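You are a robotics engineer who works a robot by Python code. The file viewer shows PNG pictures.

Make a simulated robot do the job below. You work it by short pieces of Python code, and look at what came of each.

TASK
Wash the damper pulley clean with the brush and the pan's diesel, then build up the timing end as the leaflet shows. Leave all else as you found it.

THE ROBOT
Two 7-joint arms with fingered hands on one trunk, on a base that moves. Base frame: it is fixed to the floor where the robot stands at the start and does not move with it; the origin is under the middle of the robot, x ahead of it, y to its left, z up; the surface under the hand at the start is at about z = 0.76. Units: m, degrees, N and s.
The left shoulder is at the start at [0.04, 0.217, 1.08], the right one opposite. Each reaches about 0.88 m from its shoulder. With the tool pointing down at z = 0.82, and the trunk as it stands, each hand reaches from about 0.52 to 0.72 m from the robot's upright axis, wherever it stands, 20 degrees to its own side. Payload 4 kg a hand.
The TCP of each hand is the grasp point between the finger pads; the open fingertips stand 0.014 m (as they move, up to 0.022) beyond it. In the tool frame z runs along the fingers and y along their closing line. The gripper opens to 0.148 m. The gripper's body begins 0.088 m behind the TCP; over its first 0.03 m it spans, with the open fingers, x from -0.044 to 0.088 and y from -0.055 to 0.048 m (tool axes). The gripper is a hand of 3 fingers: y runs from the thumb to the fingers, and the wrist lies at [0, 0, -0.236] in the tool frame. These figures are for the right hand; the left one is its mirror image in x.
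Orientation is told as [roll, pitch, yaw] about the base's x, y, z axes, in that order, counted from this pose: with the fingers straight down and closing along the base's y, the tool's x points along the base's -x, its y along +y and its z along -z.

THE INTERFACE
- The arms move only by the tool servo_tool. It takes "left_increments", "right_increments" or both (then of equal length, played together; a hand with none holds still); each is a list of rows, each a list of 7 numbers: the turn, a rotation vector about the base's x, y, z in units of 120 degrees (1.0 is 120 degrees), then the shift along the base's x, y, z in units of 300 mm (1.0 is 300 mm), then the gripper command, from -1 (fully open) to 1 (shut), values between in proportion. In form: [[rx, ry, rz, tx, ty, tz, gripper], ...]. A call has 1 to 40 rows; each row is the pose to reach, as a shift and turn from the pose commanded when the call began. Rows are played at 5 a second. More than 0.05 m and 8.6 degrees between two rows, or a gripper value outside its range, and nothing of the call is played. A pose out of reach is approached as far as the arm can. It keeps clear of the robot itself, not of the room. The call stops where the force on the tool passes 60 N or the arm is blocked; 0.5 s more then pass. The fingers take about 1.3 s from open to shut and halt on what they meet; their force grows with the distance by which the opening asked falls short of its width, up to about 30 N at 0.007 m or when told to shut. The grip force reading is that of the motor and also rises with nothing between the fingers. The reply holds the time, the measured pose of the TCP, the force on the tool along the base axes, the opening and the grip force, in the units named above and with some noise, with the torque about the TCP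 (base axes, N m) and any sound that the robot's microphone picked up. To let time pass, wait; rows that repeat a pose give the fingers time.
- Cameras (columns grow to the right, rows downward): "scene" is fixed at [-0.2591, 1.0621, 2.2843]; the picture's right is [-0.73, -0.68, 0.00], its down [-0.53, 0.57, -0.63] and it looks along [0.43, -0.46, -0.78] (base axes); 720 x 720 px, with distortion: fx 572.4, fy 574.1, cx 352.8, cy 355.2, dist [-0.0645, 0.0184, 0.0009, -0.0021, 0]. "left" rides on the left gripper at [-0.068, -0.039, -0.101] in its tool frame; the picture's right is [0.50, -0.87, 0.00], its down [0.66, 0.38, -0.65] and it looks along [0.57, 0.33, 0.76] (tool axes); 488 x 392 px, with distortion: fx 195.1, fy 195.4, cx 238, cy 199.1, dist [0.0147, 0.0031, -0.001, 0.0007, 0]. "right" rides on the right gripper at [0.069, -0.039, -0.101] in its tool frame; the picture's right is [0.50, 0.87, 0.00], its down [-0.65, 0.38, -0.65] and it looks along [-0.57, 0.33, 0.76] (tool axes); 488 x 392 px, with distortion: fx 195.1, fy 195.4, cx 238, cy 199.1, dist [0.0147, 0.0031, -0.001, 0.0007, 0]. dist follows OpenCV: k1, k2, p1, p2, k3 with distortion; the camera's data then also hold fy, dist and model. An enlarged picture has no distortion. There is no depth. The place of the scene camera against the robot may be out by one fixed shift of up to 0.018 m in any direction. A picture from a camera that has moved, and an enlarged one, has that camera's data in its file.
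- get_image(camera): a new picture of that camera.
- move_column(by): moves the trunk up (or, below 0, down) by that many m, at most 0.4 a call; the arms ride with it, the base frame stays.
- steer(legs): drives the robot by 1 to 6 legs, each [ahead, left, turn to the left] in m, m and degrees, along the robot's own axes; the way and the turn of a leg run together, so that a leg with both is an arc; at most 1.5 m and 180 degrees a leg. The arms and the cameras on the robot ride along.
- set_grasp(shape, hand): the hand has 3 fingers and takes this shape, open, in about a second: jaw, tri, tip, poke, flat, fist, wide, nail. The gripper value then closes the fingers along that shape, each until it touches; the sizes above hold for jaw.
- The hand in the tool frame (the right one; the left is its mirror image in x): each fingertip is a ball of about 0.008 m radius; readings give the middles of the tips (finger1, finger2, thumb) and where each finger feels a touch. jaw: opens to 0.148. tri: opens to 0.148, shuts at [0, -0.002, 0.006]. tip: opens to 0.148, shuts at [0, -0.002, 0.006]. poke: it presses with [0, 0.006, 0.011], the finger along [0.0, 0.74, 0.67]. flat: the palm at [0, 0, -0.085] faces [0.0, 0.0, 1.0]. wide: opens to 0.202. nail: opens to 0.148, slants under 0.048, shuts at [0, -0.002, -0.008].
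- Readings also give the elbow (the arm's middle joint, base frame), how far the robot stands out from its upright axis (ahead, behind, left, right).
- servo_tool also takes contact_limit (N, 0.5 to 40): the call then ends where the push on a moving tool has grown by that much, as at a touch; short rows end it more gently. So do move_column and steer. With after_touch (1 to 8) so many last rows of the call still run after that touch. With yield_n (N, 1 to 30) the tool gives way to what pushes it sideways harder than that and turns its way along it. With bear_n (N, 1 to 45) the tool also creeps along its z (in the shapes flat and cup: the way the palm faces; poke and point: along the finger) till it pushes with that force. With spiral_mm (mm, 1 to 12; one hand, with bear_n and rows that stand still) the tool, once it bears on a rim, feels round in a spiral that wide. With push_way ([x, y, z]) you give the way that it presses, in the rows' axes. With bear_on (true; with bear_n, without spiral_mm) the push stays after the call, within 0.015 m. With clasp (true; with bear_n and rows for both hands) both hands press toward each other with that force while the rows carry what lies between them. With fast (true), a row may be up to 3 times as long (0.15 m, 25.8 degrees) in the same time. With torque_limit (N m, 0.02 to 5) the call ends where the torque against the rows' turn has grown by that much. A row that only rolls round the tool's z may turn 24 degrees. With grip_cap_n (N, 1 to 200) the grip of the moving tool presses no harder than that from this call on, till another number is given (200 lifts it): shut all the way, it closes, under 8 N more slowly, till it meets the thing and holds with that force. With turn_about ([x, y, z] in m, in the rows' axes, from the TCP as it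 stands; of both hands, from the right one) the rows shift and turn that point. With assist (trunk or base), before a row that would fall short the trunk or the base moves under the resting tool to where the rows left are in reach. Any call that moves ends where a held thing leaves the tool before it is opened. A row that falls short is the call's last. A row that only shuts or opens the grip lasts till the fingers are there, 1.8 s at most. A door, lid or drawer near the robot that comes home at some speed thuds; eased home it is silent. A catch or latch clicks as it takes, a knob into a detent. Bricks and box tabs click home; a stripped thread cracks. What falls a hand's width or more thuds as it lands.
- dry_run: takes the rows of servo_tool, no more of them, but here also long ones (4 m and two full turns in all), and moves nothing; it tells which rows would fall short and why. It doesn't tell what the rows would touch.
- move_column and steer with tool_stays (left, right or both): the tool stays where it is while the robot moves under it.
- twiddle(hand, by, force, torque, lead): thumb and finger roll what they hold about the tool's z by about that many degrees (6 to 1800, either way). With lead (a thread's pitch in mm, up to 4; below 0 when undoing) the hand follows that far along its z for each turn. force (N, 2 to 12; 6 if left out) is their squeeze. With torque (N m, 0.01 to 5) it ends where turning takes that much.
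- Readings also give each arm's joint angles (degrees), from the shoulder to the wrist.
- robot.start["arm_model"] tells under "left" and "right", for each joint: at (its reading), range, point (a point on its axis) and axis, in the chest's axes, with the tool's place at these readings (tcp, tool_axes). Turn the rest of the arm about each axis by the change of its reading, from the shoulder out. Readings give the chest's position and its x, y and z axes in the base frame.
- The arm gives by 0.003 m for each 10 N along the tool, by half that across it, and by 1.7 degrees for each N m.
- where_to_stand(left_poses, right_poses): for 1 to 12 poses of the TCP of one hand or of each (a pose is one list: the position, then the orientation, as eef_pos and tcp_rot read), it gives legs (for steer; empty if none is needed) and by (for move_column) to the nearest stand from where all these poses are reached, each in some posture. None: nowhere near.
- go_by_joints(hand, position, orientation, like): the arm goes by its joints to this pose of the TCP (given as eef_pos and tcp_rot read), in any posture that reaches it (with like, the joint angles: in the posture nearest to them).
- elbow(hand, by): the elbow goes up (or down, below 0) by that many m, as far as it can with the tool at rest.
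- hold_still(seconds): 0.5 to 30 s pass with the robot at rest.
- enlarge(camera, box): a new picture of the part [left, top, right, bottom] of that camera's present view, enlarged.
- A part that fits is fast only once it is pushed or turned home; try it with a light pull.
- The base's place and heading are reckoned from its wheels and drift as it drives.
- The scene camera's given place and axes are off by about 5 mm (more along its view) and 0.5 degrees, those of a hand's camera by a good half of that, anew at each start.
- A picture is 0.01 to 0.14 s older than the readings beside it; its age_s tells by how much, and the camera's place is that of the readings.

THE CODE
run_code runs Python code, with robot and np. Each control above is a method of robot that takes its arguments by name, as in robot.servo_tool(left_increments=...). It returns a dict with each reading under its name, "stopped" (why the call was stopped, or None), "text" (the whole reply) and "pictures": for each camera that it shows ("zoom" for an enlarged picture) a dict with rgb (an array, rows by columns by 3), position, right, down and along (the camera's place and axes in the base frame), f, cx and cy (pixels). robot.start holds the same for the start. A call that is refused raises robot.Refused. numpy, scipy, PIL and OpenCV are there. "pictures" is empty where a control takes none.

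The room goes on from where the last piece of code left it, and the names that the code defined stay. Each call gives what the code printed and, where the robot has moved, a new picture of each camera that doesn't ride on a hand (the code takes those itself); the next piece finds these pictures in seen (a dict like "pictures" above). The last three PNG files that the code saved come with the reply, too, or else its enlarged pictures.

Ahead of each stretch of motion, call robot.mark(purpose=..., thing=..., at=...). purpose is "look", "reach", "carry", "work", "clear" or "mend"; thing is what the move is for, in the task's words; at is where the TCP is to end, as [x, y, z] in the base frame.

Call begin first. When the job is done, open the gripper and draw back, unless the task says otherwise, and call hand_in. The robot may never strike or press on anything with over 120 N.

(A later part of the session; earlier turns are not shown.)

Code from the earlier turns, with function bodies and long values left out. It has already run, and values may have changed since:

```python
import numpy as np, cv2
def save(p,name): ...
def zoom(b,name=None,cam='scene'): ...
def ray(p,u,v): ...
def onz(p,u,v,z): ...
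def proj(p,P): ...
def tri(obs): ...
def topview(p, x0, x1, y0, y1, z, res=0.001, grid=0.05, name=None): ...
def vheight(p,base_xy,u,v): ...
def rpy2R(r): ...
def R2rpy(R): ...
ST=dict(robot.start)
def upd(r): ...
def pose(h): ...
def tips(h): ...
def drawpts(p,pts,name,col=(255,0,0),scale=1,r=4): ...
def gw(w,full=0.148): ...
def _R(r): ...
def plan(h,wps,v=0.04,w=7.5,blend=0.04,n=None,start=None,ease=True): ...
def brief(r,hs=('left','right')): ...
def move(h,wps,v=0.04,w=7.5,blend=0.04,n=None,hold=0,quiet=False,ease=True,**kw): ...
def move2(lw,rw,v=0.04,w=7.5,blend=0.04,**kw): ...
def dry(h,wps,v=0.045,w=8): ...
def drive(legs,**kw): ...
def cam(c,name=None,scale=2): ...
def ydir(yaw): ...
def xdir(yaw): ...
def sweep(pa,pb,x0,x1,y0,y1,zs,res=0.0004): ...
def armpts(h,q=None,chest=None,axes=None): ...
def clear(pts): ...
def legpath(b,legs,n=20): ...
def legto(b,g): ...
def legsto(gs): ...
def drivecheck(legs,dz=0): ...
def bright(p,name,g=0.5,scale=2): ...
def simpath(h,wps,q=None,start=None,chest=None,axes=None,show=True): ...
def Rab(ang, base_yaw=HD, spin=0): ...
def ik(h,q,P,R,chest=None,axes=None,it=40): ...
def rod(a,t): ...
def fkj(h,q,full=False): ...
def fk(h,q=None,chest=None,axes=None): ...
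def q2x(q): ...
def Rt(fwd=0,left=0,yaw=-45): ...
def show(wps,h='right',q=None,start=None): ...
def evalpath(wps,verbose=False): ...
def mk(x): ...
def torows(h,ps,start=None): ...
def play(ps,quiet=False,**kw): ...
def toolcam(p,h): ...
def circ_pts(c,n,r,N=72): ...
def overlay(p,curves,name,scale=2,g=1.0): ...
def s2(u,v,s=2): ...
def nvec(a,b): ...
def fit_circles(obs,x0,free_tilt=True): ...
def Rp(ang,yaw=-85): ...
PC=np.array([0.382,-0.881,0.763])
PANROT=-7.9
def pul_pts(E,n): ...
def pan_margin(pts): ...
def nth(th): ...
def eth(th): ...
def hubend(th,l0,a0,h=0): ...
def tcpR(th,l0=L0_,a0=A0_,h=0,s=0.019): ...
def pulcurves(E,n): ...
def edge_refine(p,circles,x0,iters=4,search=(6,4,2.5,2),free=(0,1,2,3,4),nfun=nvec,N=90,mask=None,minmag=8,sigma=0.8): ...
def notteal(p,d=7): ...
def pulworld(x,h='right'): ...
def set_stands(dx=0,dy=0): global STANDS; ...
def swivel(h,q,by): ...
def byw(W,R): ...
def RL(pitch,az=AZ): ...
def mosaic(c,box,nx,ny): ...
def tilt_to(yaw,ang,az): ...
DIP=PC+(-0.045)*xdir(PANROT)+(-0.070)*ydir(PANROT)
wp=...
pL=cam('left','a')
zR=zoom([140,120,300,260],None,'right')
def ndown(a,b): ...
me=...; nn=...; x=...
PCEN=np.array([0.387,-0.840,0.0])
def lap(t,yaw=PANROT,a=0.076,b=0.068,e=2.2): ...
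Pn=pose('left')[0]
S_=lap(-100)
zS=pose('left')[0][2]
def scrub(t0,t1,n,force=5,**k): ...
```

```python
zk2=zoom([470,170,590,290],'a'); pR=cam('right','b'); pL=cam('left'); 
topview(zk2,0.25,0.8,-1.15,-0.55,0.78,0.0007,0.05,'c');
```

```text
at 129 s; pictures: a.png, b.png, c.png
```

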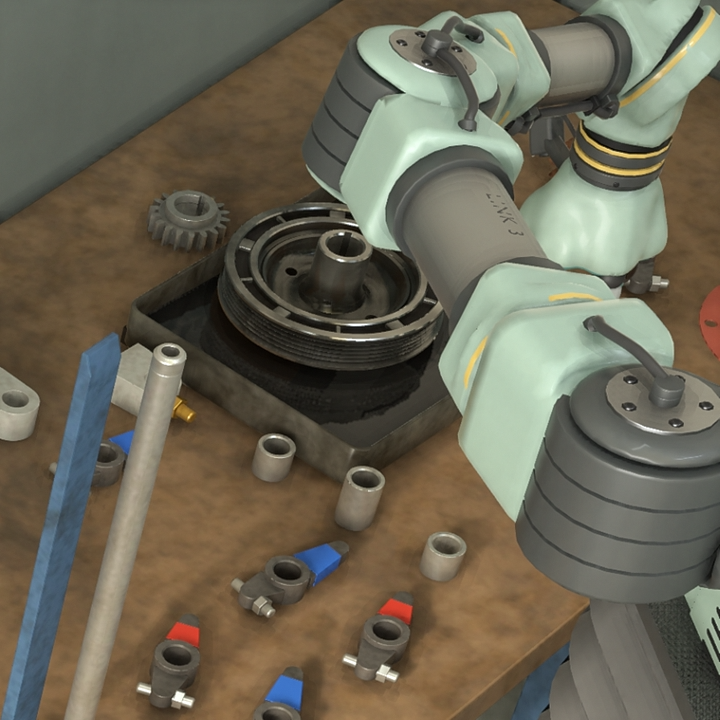

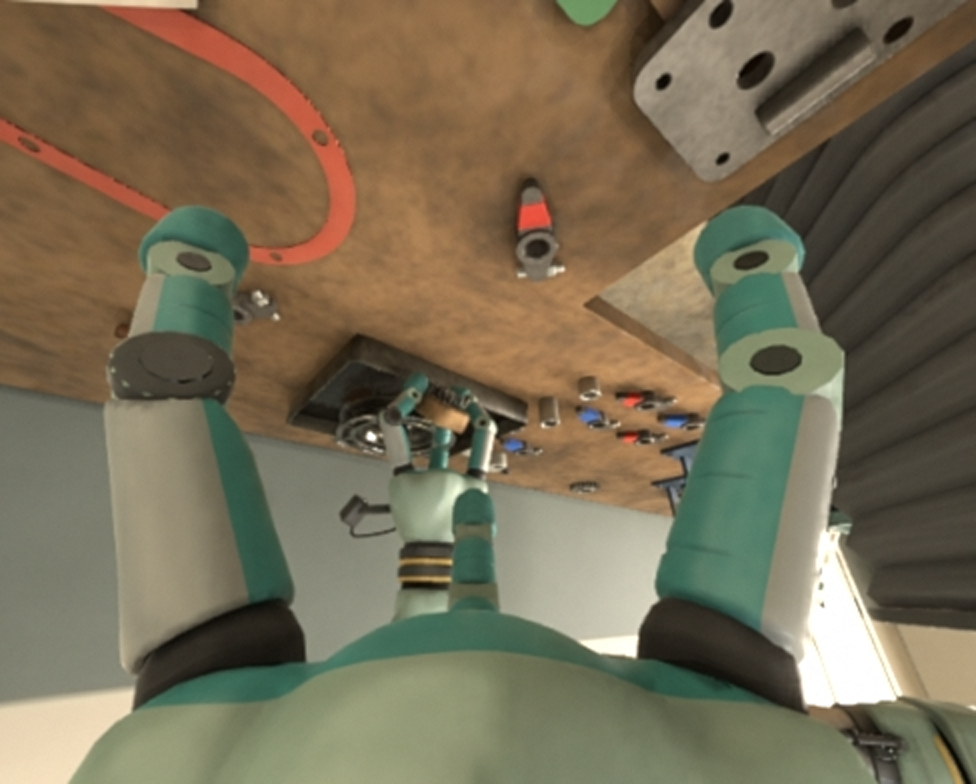

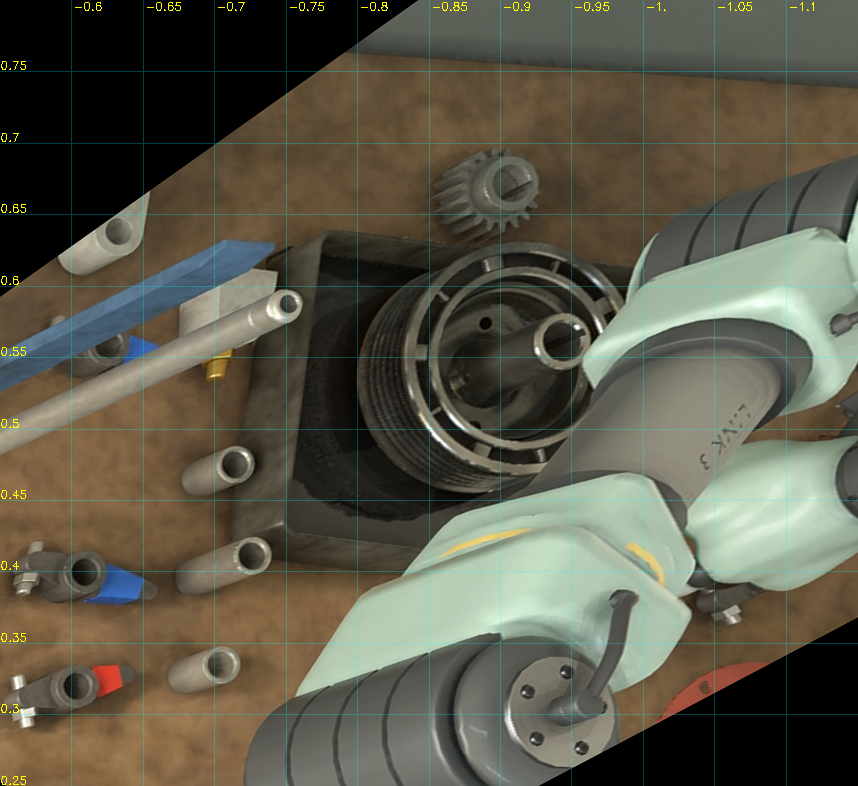

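```python
robot.mark(purpose='mend',thing='pan',at=[0.39,-0.875,0.791])
Pn=pose('left')[0]
lw=[(Pn+[-0.008,0.003,0.02],None,None),(Pn+[-0.008,0.01,0.08],None,None),([0.50,-0.74,0.97],[0,0,-45],None),([0.56,-0.72,0.97],None,None)]
simpath('left',lw)
r=move('left',lw,v=0.03)
rw=[([0.28,-0.92,0.93],[0,0,45],gw(0.08)),([0.385,-0.875,0.87],[0,0,82],gw(0.05))]
simpath('right',rw); d=dry('right',rw)
if r['left_gripper_width']>0.03 and 'every' in d['text']:
    r=move('right',rw,v=0.035)
    pR=cam('right','a'); topview(pR,0.33,0.66,-1.04,-0.70,0.793,0.0004,0.02,'b'); bright(cam('left'),'c',0.7,2)
```

```text
left q [ 106.   37. -110.   73. -106.  102.  -88.] elbow [ 0.478 -0.454  1.223] err 0.0001 clear (0.05, [0.33, -0.42, 1.19], (0.373, -0.325))
t=132.1 stop=None
 left P=[0.5668, -0.7198, 0.9662] rot=[-0.3, -0.9, -44.6] F=[-0.1, 0.5, -0.4] T=[0.0, -0.02, 0.0] w=0.0368 gf=25.3
 | left_touch: [[-0.0029, 0.0094, -0.0019], -, [-0.0001, -0.025, 0.0019]]
 | left joints allow a turn about the tool's z of: [80.0, -280.0]
right q [  92.   -3. -103.   57. -110.   96.   -8.] elbow [ 0.111 -0.909  1.15 ] err 0.0001 clear (0.429, [0.35, -0.79, 0.91], (0.415, -0.335))
dry: every row is in reach
right fingertips at the last pose, as now bent (base frame): [[0.335, -0.94, 0.864], [0.354, -0.799, 0.864], [0.466, -0.886, 0.863]]
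t=136.3 stop=None
 right P=[0.3866, -0.8748, 0.8692] rot=[0.0, 0.1, 81.9] F=[-0.4, 0.1, 0.3] T=[-0.02, 0.03, -0.02] w=0.0493 gf=0.1
 | left_touch: [[-0.0032, 0.0096, -0.0015], -, [0.0004, -0.0248, 0.0025]]
 | right joints allow a turn about the tool's z of: [200.0, -160.0]
at 136 s; pictures: scene, a.png, b.png, c.png
```

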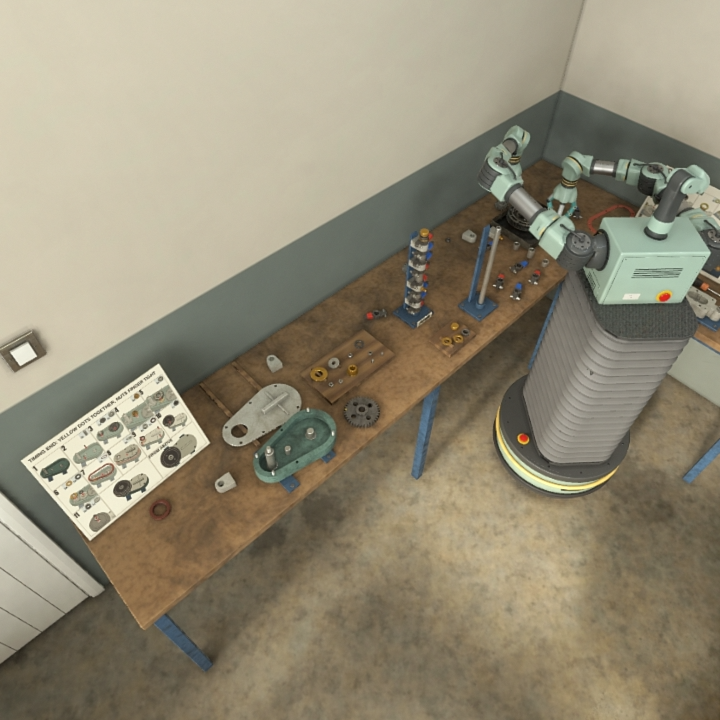

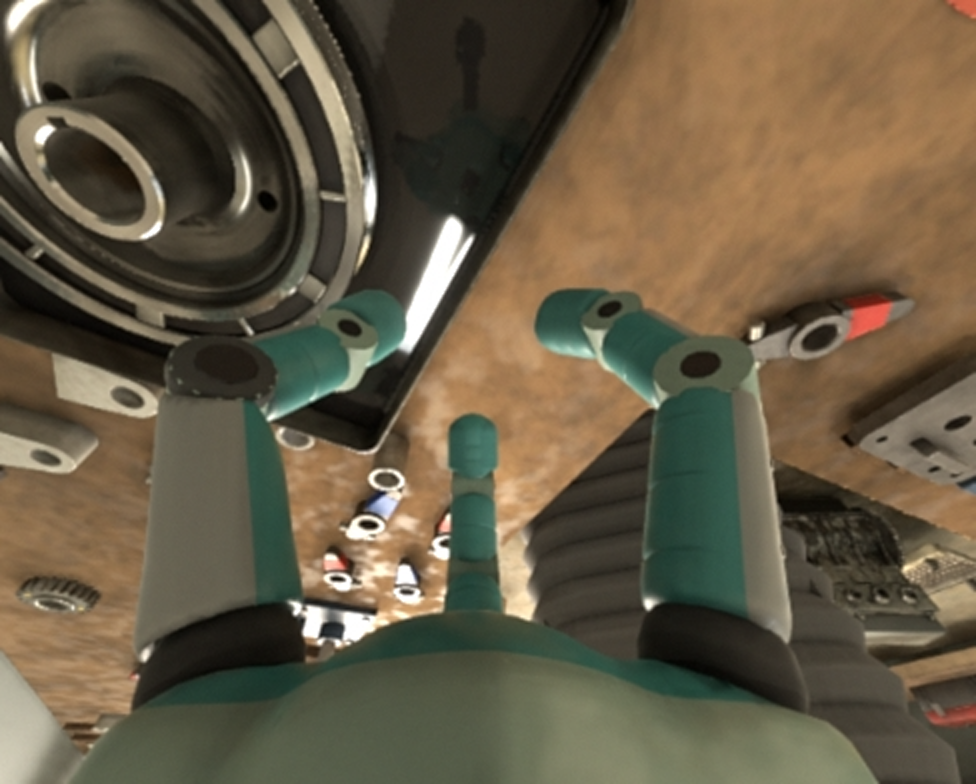

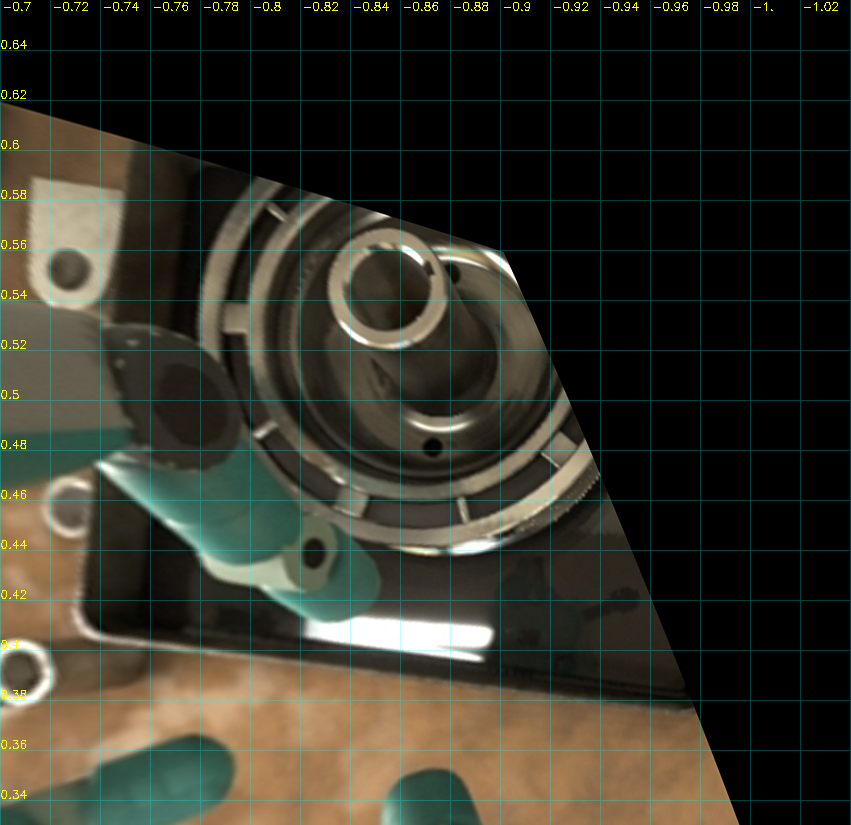

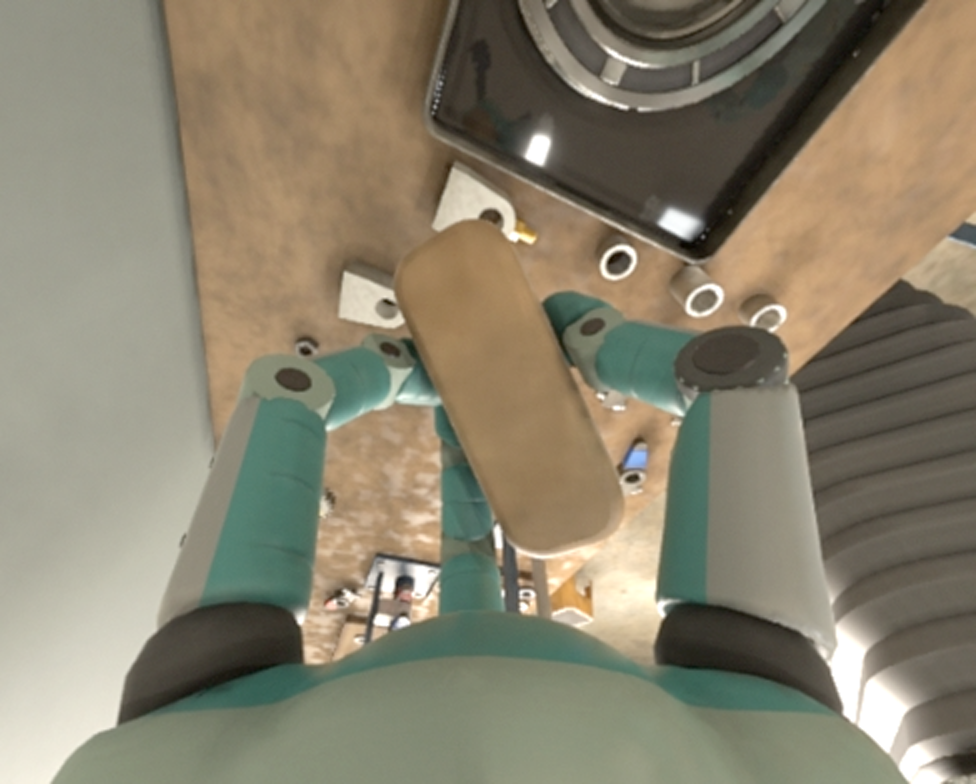

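```python
r=move('right',[([0.3865,-0.888,0.83],[0,0,83],gw(0.026)),([0.3865,-0.888,0.808],None,gw(0.024))],v=0.025,quiet=True)
r=move('right',[([0.3865,-0.888,0.792],None,None)],v=0.006,contact_limit=3)
if not r['stopped']:
    r=move('right',[(None,None,1.0)],n=1,hold=1,grip_cap_n=15); print(ST['right_fingertips'])
    pR=cam('right','a')
```

```text
t=139.3 stop=None
 right P=[0.3854, -0.8872, 0.7923] rot=[0.2, 0.1, 83.1] F=[0.0, 0.1, 0.7] T=[0.02, -0.05, 0.01] w=0.0234 gf=0.0
 | left_touch: [[-0.003, 0.0088, -0.0023], -, [0.0003, -0.0249, 0.0016]]
 | right joints allow a turn about the tool's z of: [190.0, -160.0]
t=141.1 stop=None
 right P=[0.3849, -0.8872, 0.79] rot=[0.2, 0.1, 83.1] F=[-3.7, -2.2, -0.2] T=[-0.04, 0.01, 0.05] w=0.0034 gf=14.3
 | left_mean force: [-0.16, -0.15, -0.54]
 | left_touch: [[-0.0039, 0.0096, -0.0022], -, [0.0003, -0.0245, 0.0016]]
 | right_mean force: [-2.07, -0.54, 0.3]
 | right_touch: [[0.0019, 0.0025, 0.0046], [-0.0064, 0.0043, 0.0034], [-0.0002, -0.0009, 0.0054]]
 | right joints allow a turn about the tool's z of: [190.0, -160.0]
[[0.0037, 0.0069, 0.0057], [-0.0092, 0.007, 0.004], [-0.0007, -0.0054, 0.0045]]
at 141 s; pictures: scene, a.png
```

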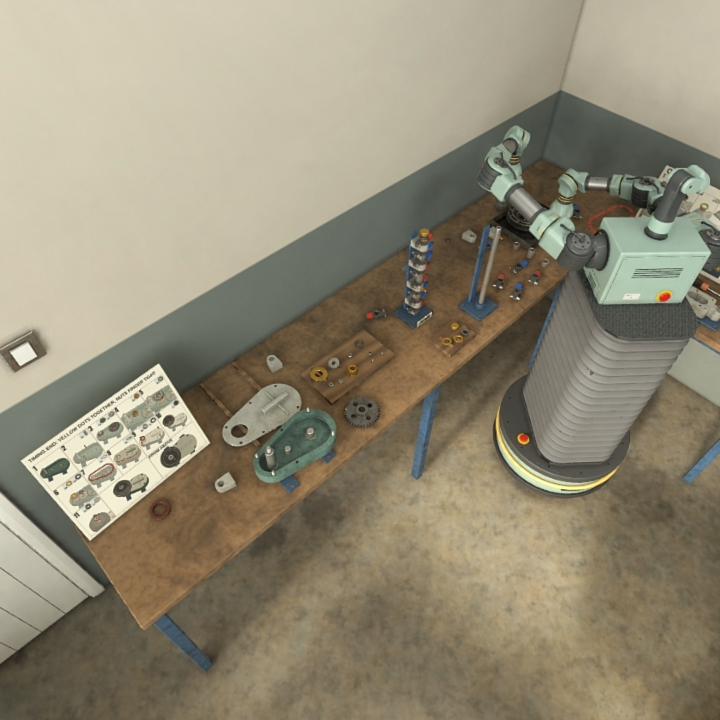

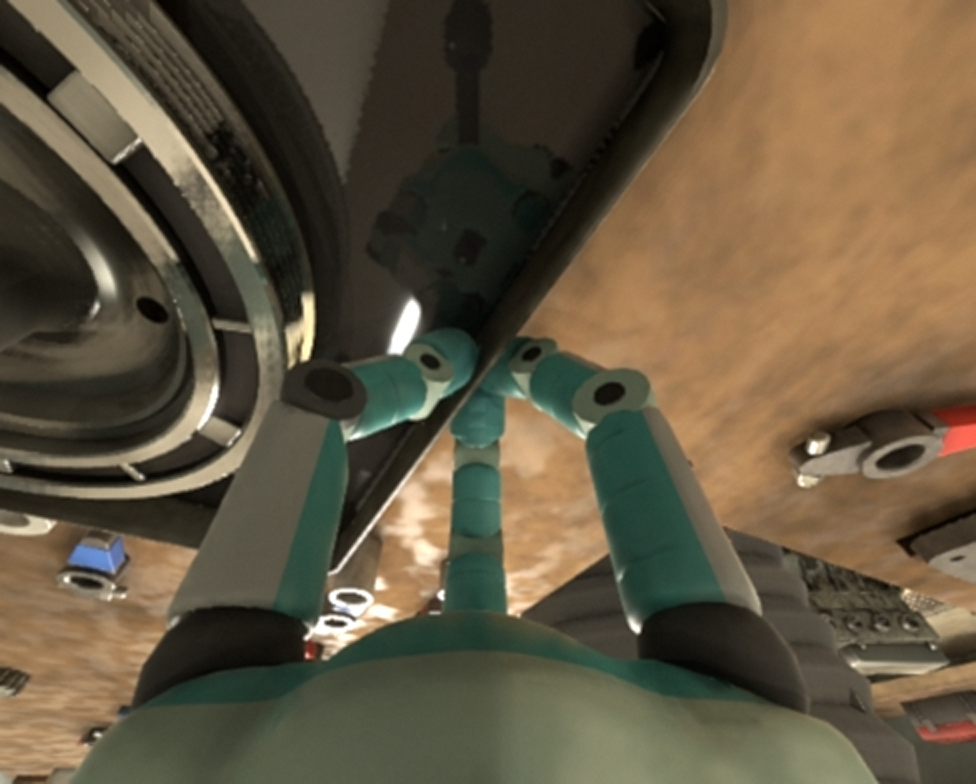

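```python
Pn=pose('right')[0]; Pn[2]=0.7915
r=move('right',[(Pn+[-0.062,-0.011,0],None,None)],v=0.007,grip_cap_n=25)
print(ST['right_fingertips'])
pL=cam('left'); topview(pL,0.25,0.62,-0.95,-0.65,0.793,0.0004,0.02,'b');
```

```text
t=143.7 stop=None
 right P=[0.3289, -0.8977, 0.7917] rot=[-0.5, 0.0, 83.5] F=[12.1, 1.5, -1.4] T=[-0.03, -0.1, 0.07] w=0.0035 gf=25.4
 | left_touch: [[-0.0025, 0.0089, -0.0016], -, [-0.0004, -0.0253, 0.0019]]
 | right_touch: [-, -, [0.0004, -0.006, 0.0054]]
 | right joints allow a turn about the tool's z of: [190.0, -170.0]
[[0.0018, 0.0037, 0.004], [-0.0066, 0.0037, 0.0022], [0.0001, -0.0101, 0.0067]]
at 144 s; pictures: scene, b.png
```

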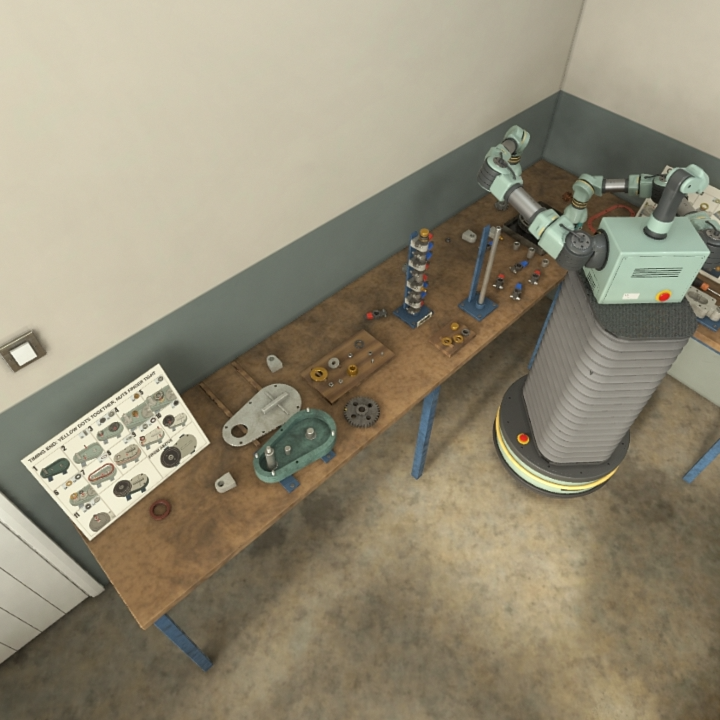

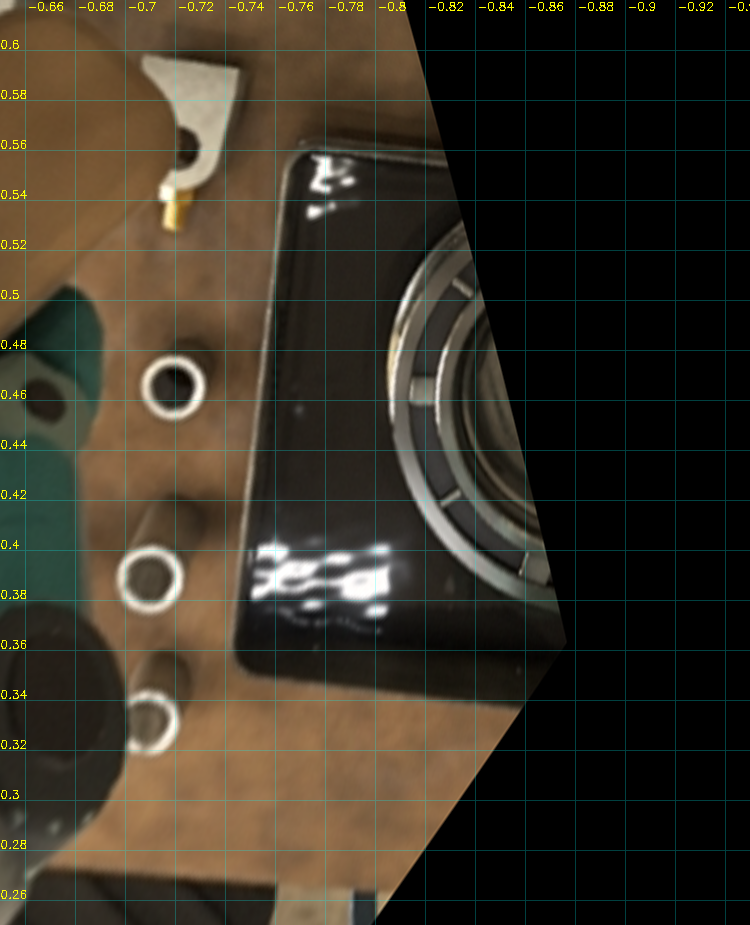

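```python
Pn=pose('right')[0]
r=move('right',[(Pn+[-0.066,-0.003,0],None,None)],v=0.008,quiet=True)
r=move('right',[(pose('right')[0]+[0.005,0.0005,0],None,None)],n=1)
pL=cam('left'); topview(pL,0.25,0.62,-0.95,-0.65,0.793,0.0004,0.02,'b');
mB1=mosaic('right',[0,0,200,260],2,3); bright(mB1,'a',0.65,1)
```

```text
t=146.7 stop=None
 right P=[0.2628, -0.9005, 0.7924] rot=[-0.1, 0.0, 83.2] F=[2.1, 0.9, 0.1] T=[0.0, -0.02, 0.01] w=0.0032 gf=25.0
 | left_touch: [[-0.0029, 0.0095, -0.0016], -, [0.0007, -0.025, 0.0017]]
 | right_touch: [-, -, [-0.0001, -0.0059, 0.0063]]
 | right joints allow a turn about the tool's z of: [190.0, -180.0]
Traceback (most recent call last):
  File "code79", line 6, in <module>
    mB1=mosaic('right',[0,0,200,260],2,3); bright(mB1,'a',0.65,1)
  File "code66", line 4, in mosaic
    l,t,r_,b=box; ps=[zoom([l+(r_-l)*i/nx-3,t+(b-t)*j/ny-3,l+(r_-l)*(i+1)/nx+3,t+(b-t)*(j+1)/ny+3],None,c) for j in range(ny) for i in range(nx)]
                      ~~~~^^^^^^^^^^^^^^^^^^^^^^^^^^^^^^^^^^^^^^^^^^^^^^^^^^^^^^^^^^^^^^^^^^^^^^^^^^^^^^^^
  File "code2", line 3, in zoom
    r=robot.enlarge(camera=cam,box=b)
Refused: -3.0 is not a number from 0 to 488
at 147 s; pictures: scene, b.png
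```

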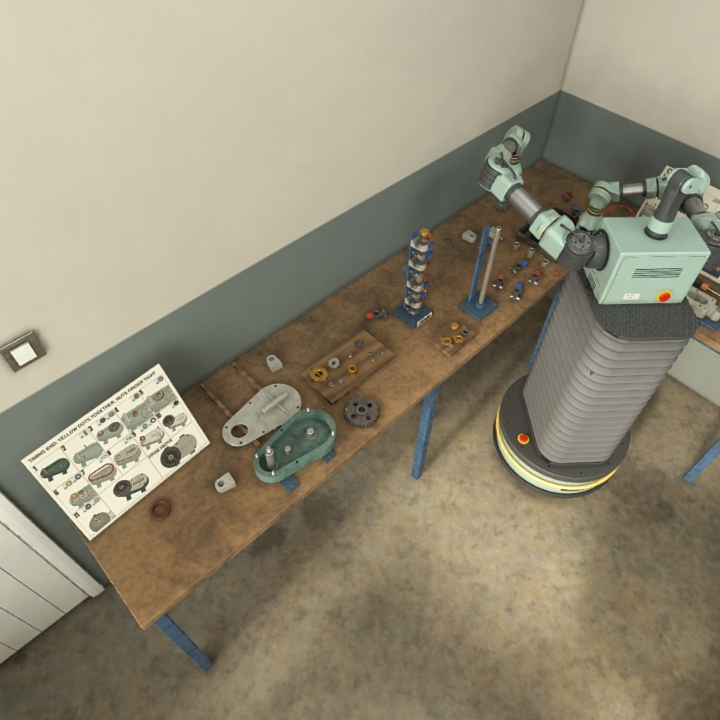

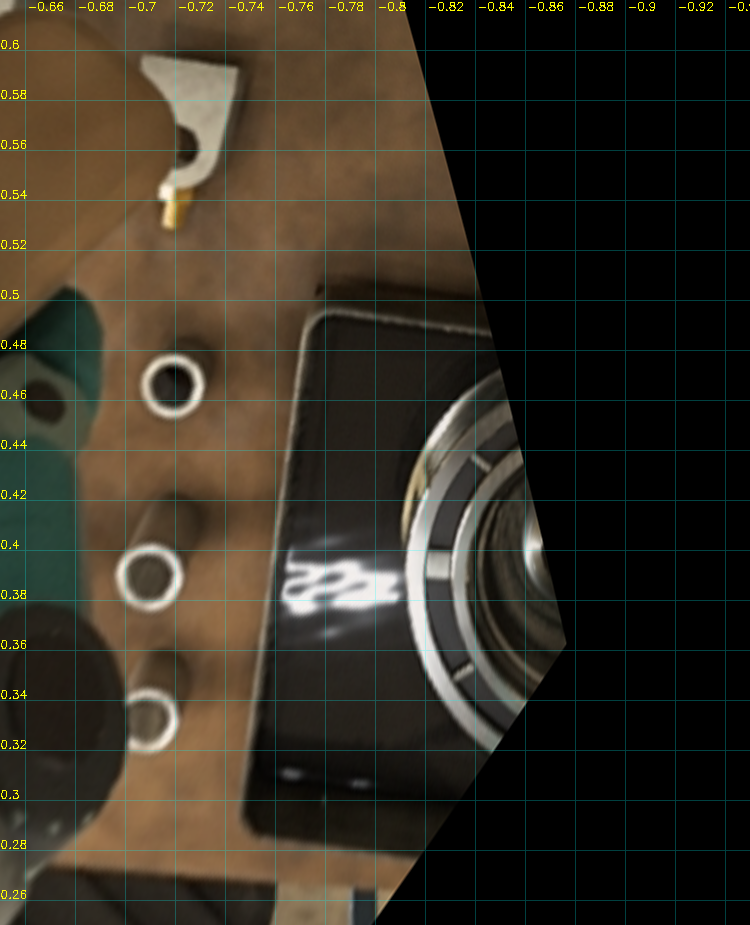

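```python
def mosaic(c,box,nx,ny):
    Wd,Ht=(720,720) if c=='scene' else (488,392)
    l,t,r_,b=box; ps=[zoom([max(0,l+(r_-l)*i/nx-3),max(0,t+(b-t)*j/ny-3),min(Wd,l+(r_-l)*(i+1)/nx+3),min(Ht,t+(b-t)*(j+1)/ny+3)],None,c) for j in range(ny) for i in range(nx)]
    f=max(p['f'] for p in ps); X0=min(-p['cx']/p['f'] for p in ps);Y0=min(-p['cy']/p['f'] for p in ps)
    X1=max((p['rgb'].shape[1]-1-p['cx'])/p['f'] for p in ps);Y1=max((p['rgb'].shape[0]-1-p['cy'])/p['f'] for p in ps)
    W,H=int((X1-X0)*f),int((Y1-Y0)*f); acc=np.zeros((H,W,3),np.float32); ws=np.zeros((H,W,1),np.float32)
    U,V=np.meshgrid(np.arange(W)/f+X0,np.arange(H)/f+Y0)
    for p in ps:
        u=(U*p['f']+p['cx']).astype(np.float32); v=(V*p['f']+p['cy']).astype(np.float32); h,w=p['rgb'].shape[:2]
        wt=np.clip(np.minimum(np.minimum(u,w-1-u),np.minimum(v,h-1-v)),0,20)[...,None]
        acc+=wt*cv2.remap(np.asarray(p['rgb']).astype(np.float32),u,v,cv2.INTER_CUBIC,borderMode=cv2.BORDER_REPLICATE); ws+=wt
    q={k:np.mean([p[k] for p in ps],0) for k in('position','right','down','along')}; q.update(f=f,cx=-X0*f,cy=-Y0*f,rgb=np.clip(acc/np.maximum(ws,1e-6),0,255).astype(np.uint8)); return q
PARK=np.array([0.574,-0.816,0.787])
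wp=[(PARK+[0,0.02,0.09],[0,0,-12],None),(PARK+[0,0,0.03],[0,0,-5],None)]
simpath('left',wp+[(PARK,None,None)]); d=dry('left',wp+[(PARK,None,None)])
robot.mark(purpose='mend',thing='brush',at=PARK.tolist())
if 'every' in d['text']:
    r=move('left',wp,v=0.03)
    r=move('left',[(PARK+[0,0,-0.008],None,None)],v=0.005,contact_limit=7)
    bright(cam('left'),'a',0.8,2)
```

```text
left q [  83.   16. -105.   35. -106.   89.  -56.] elbow [ 0.432 -0.586  1.092] err 0.0001 clear (0.048, [0.33, -0.42, 1.19], (0.373, -0.325))
dry: every row is in reach
left fingertips at the last pose, as now bent (base frame): [[0.579, -0.806, 0.786], [0.569, -0.808, 0.785], [0.571, -0.847, 0.78]]
t=149.8 stop=None
 left P=[0.5737, -0.8164, 0.8154] rot=[0.2, -0.2, -5.1] F=[0.4, 0.2, -0.1] T=[0.01, 0.01, -0.01] w=0.0368 gf=24.9
 | left_touch: [[-0.0031, 0.0087, -0.0025], -, [0.0001, -0.0256, 0.0023]]
 | right_touch: [-, -, [-0.0003, -0.0046, 0.0063]]
 | left joints allow a turn about the tool's z of: [110.0, -230.0]
t=152.4 stop=None
 left P=[0.5734, -0.8185, 0.7799] rot=[0.1, -0.3, -5.1] F=[-1.0, -0.1, 2.2] T=[-0.09, -0.03, -0.04] w=0.0370 gf=25.4
 | left_touch: [-, [0.0033, 0.0061, 0.0003], [0.0, -0.0246, 0.0016]]
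 | right_touch: [-, -, [-0.0004, -0.0056, 0.006]]
 | left joints allow a turn about the tool's z of: [110.0, -230.0]
at 152 s; pictures: scene, a.png
```

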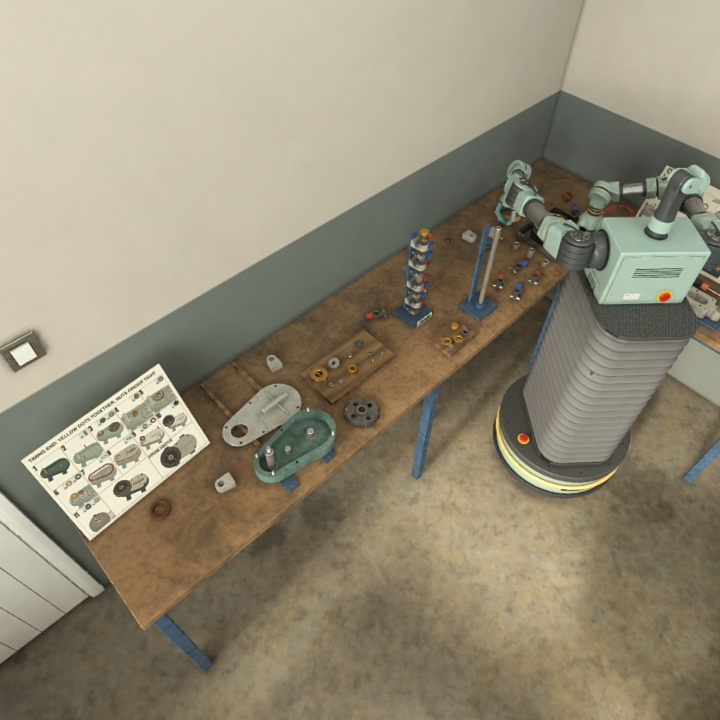

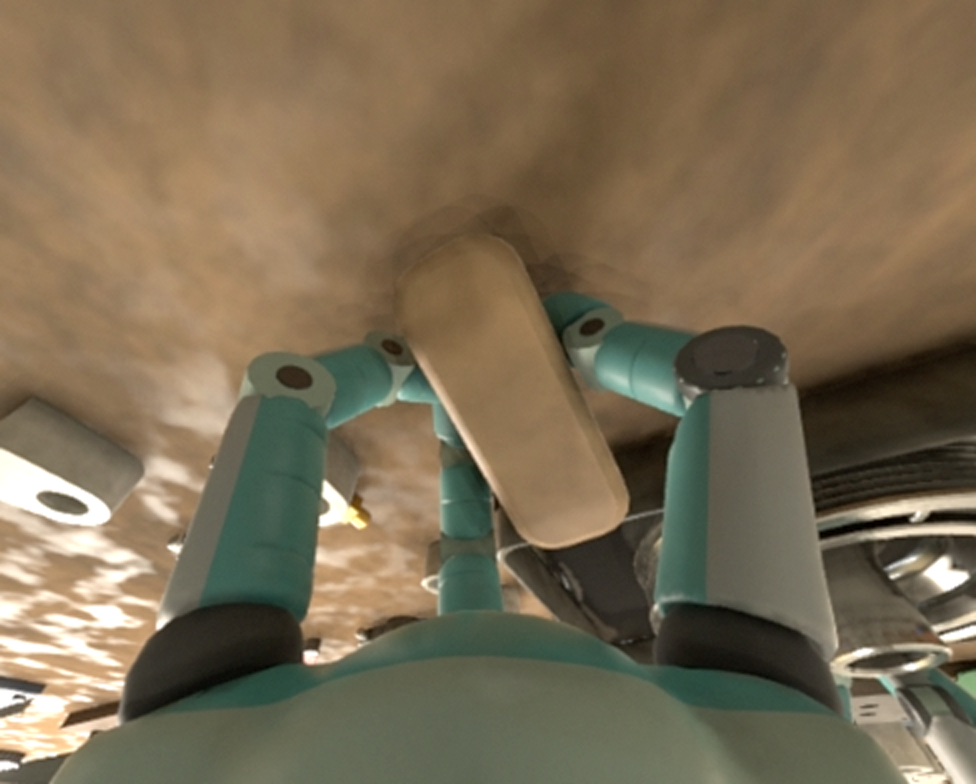

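```python
r=move('left',[(None,None,gw(0.065))],n=1,hold=1,quiet=True)
Pn=pose('left')[0]
r=move('left',[(Pn+[0,0,0.04],None,None),([0.55,-0.825,0.85],[0,0,85],gw(0.135))],v=0.03,w=8)
pL=cam('left','a'); zB=zoom([130,60,350,280],None,'left'); topview(zB,0.47,0.66,-0.92,-0.73,0.79,0.00025,0.01,'b'); print(ST['left_fingertips'])
```

```text
t=158.2 stop=None
 left P=[0.5503, -0.8239, 0.8503] rot=[0.2, 0.2, 84.9] F=[0.5, 0.1, -0.1] T=[-0.02, 0.0, -0.04] w=0.1349 gf=0.1
 | right_touch: [-, -, [-0.0001, -0.0048, 0.0055]]
 | left joints allow a turn about the tool's z of: [210.0, -150.0]
[[-0.0657, 0.0375, 0.0065], [0.0668, 0.0395, 0.0062], [-0.0001, -0.0749, 0.0061]]
at 158 s; pictures: scene, a.png, b.png
```

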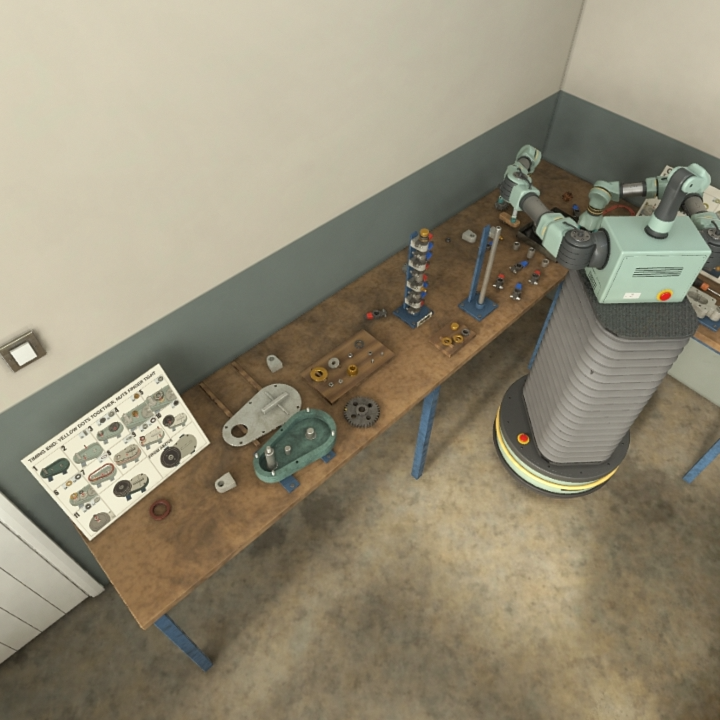

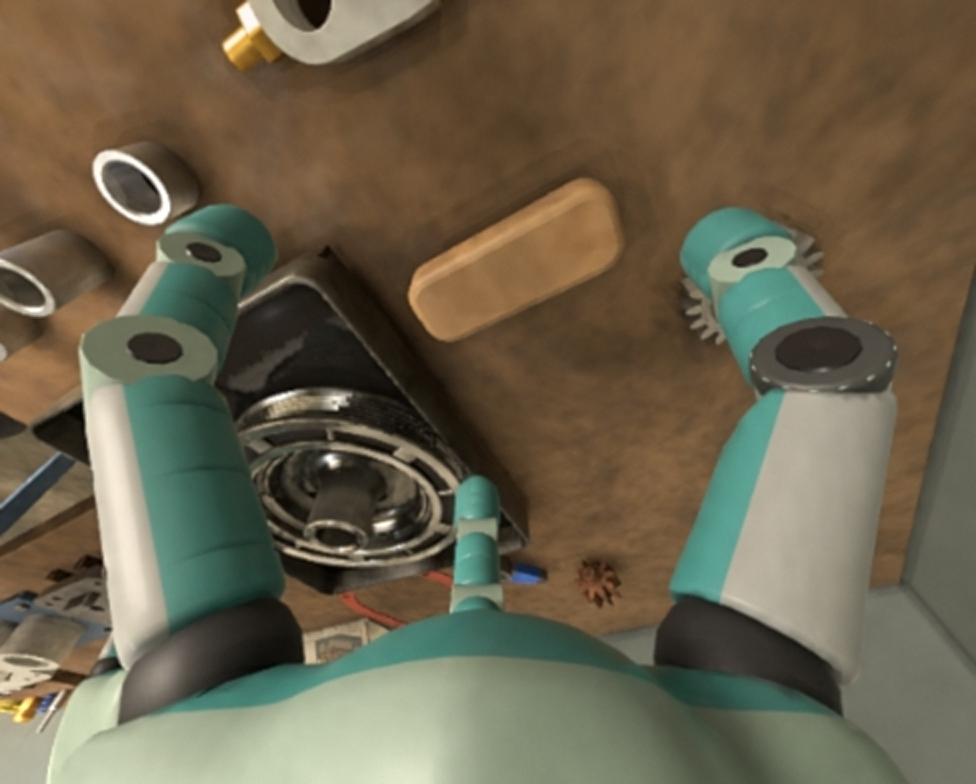

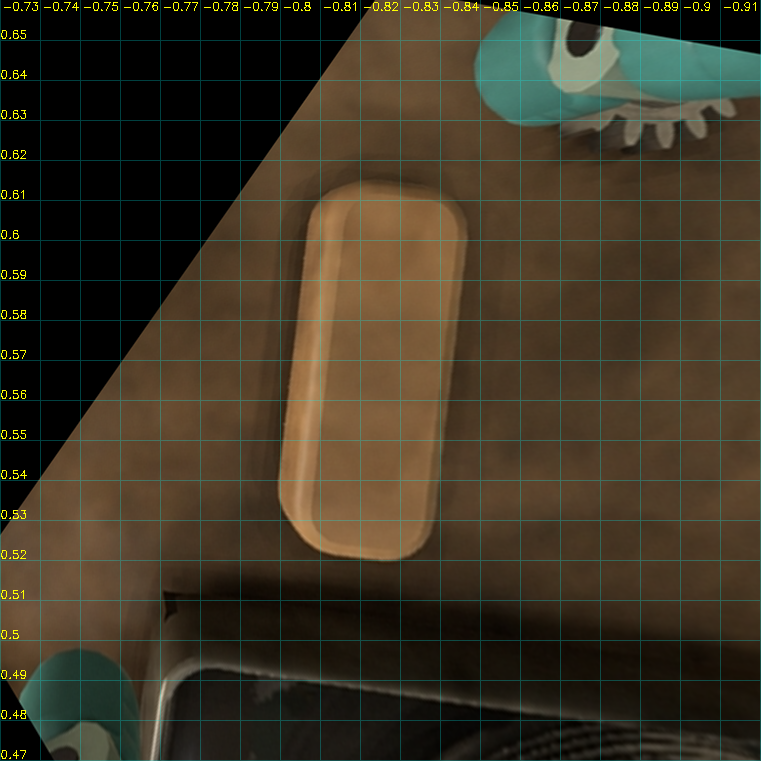

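```python
r=move('left',[([0.553,-0.823,0.82],[0,0,83.5],gw(0.132)),([0.553,-0.823,0.80],None,None)],v=0.025,quiet=True)
r=move('left',[([0.553,-0.823,0.788],None,None)],v=0.006,contact_limit=3)
r=move('left',[(None,None,1.0)],n=1,hold=2,grip_cap_n=20)
print(ST['left_fingertips']); ZG=pose('left')[0][2]
pL=cam('left','a')
```

```text
t=160.8 stop=None
 left P=[0.5537, -0.8222, 0.7884] rot=[-0.3, 0.1, 83.7] F=[-0.2, 0.4, 0.0] T=[0.0, 0.02, 0.02] w=0.1297 gf=0.0
 | right_touch: [-, -, [0.0001, -0.0045, 0.0058]]
 | left joints allow a turn about the tool's z of: [210.0, -140.0]
t=165.3 stop=None
 left P=[0.5569, -0.823, 0.7871] rot=[-0.6, 0.2, 83.8] F=[7.4, -1.4, -0.2] T=[0.02, 0.02, 0.03] w=0.0493 gf=19.9
 | left_mean force: [1.08, -0.1, 0.09]
 | left_touch: [[-0.0165, 0.0069, 0.003], [0.0208, 0.0094, 0.0037], [-0.0004, -0.0298, 0.0048]]
 | right_mean force: [2.84, 1.58, -0.02]
 | right_touch: [-, -, [0.0003, -0.0043, 0.006]]
 | left joints allow a turn about the tool's z of: [210.0, -140.0]
[[-0.0213, 0.0068, 0.0029], [0.0256, 0.0096, 0.0037], [-0.0006, -0.0352, 0.005]]
at 165 s; pictures: scene, a.png
```

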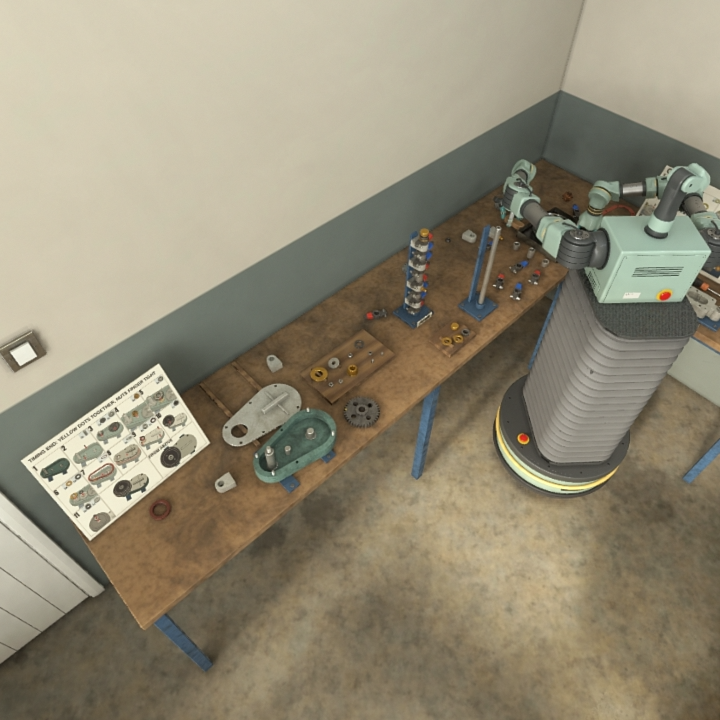

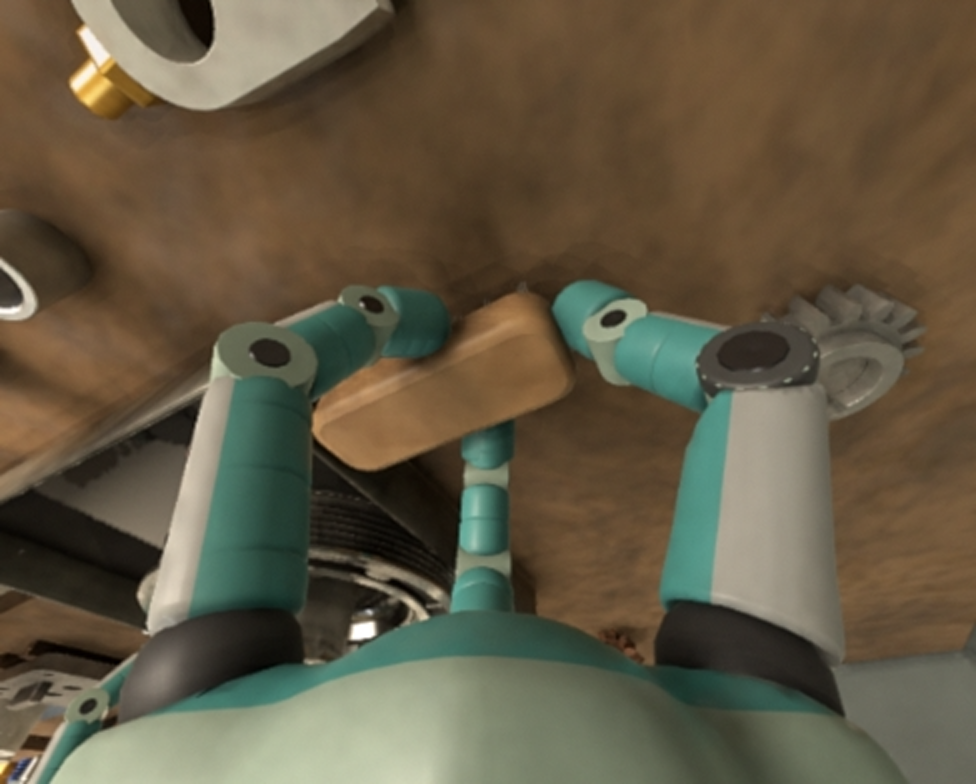

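```python
Pn=pose('left')[0]
lw=[(Pn+[0.012,0,0.008],None,None),(Pn+[0.012,0.005,0.07],None,None),([0.60,-0.75,0.93],None,None)]
simpath('left',lw); r=move('left',lw,v=0.025,blend=0.01); print(ST['left_fingertips'])
r=move('right',[(None,None,gw(0.026))],n=1,hold=1,quiet=True)
Pr=pose('right')[0]
robot.mark(purpose='reach',thing='damper pulley',at=[0.395,-0.888,0.807])
rw=[(Pr+[0,0,0.06],None,None),([0.385,-0.895,0.895],[0,0,45],gw(0.10))]
dry('right',rw); r=move('right',rw,v=0.03)
pR=cam('right')
x,nn,me=edge_refine(pR,[(0.01875,0),(0.079,0.021),(0.062,0.021)],[0.395,-0.888,0.827,0,0],mask=notteal(pR),nfun=ndown,free=(0,1,2),search=(8,5,3,2)); print(x.round(4),nn,me)
overlay(pR,pulcurves(x[:3],np.array([0,0,-1.])),'a',g=0.7)
mB1=mosaic('right',[150,55,330,235],2,3); bright(mB1,'b',0.65,1); bright(cam('left'),'c',0.8,2)
```

```text
left q [  96.   32. -101.   58. -115.  104.   33.] elbow [ 0.482 -0.495  1.178] err 0.0000 clear (0.059, [0.33, -0.45, 1.17], (0.373, -0.325))
t=167.7 stop=None
 left P=[0.5999, -0.7485, 0.9313] rot=[-0.3, 0.1, 83.7] F=[0.2, 0.6, -0.2] T=[0.01, 0.0, -0.02] w=0.0477 gf=20.2
 | left_touch: [[-0.0162, 0.0109, 0.0032], [0.0189, 0.0141, 0.0055], [-0.0002, -0.0264, 0.0038]]
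 | right_touch: [-, -, [-0.0001, -0.0048, 0.0063]]
 | left joints allow a turn about the tool's z of: [200.0, -160.0]
[[-0.0215, 0.0099, 0.0043], [0.0237, 0.0138, 0.0053], [0.0, -0.0315, 0.0036]]
dry: every row is in reach
right fingertips at the last pose, as now bent (base frame): [[0.365, -0.9, 0.889], [0.391, -0.875, 0.889], [0.4, -0.91, 0.889]]
t=172.0 stop=None
 right P=[0.3865, -0.8958, 0.8945] rot=[0.0, 0.1, 45.2] F=[0.1, -0.4, -0.1] T=[0.02, 0.01, -0.01] w=0.0976 gf=0.0
 | left_touch: [[-0.0173, 0.0118, 0.0052], [0.0194, 0.0143, 0.0052], [0.0002, -0.0251, 0.0048]]
 | right joints allow a turn about the tool's z of: [160.0, -190.0]
[ 0.4002 -0.8832  0.8169  0.      0.    ] 254 0.0008013555879965023
at 172 s; pictures: scene, a.png, b.png, c.png
```

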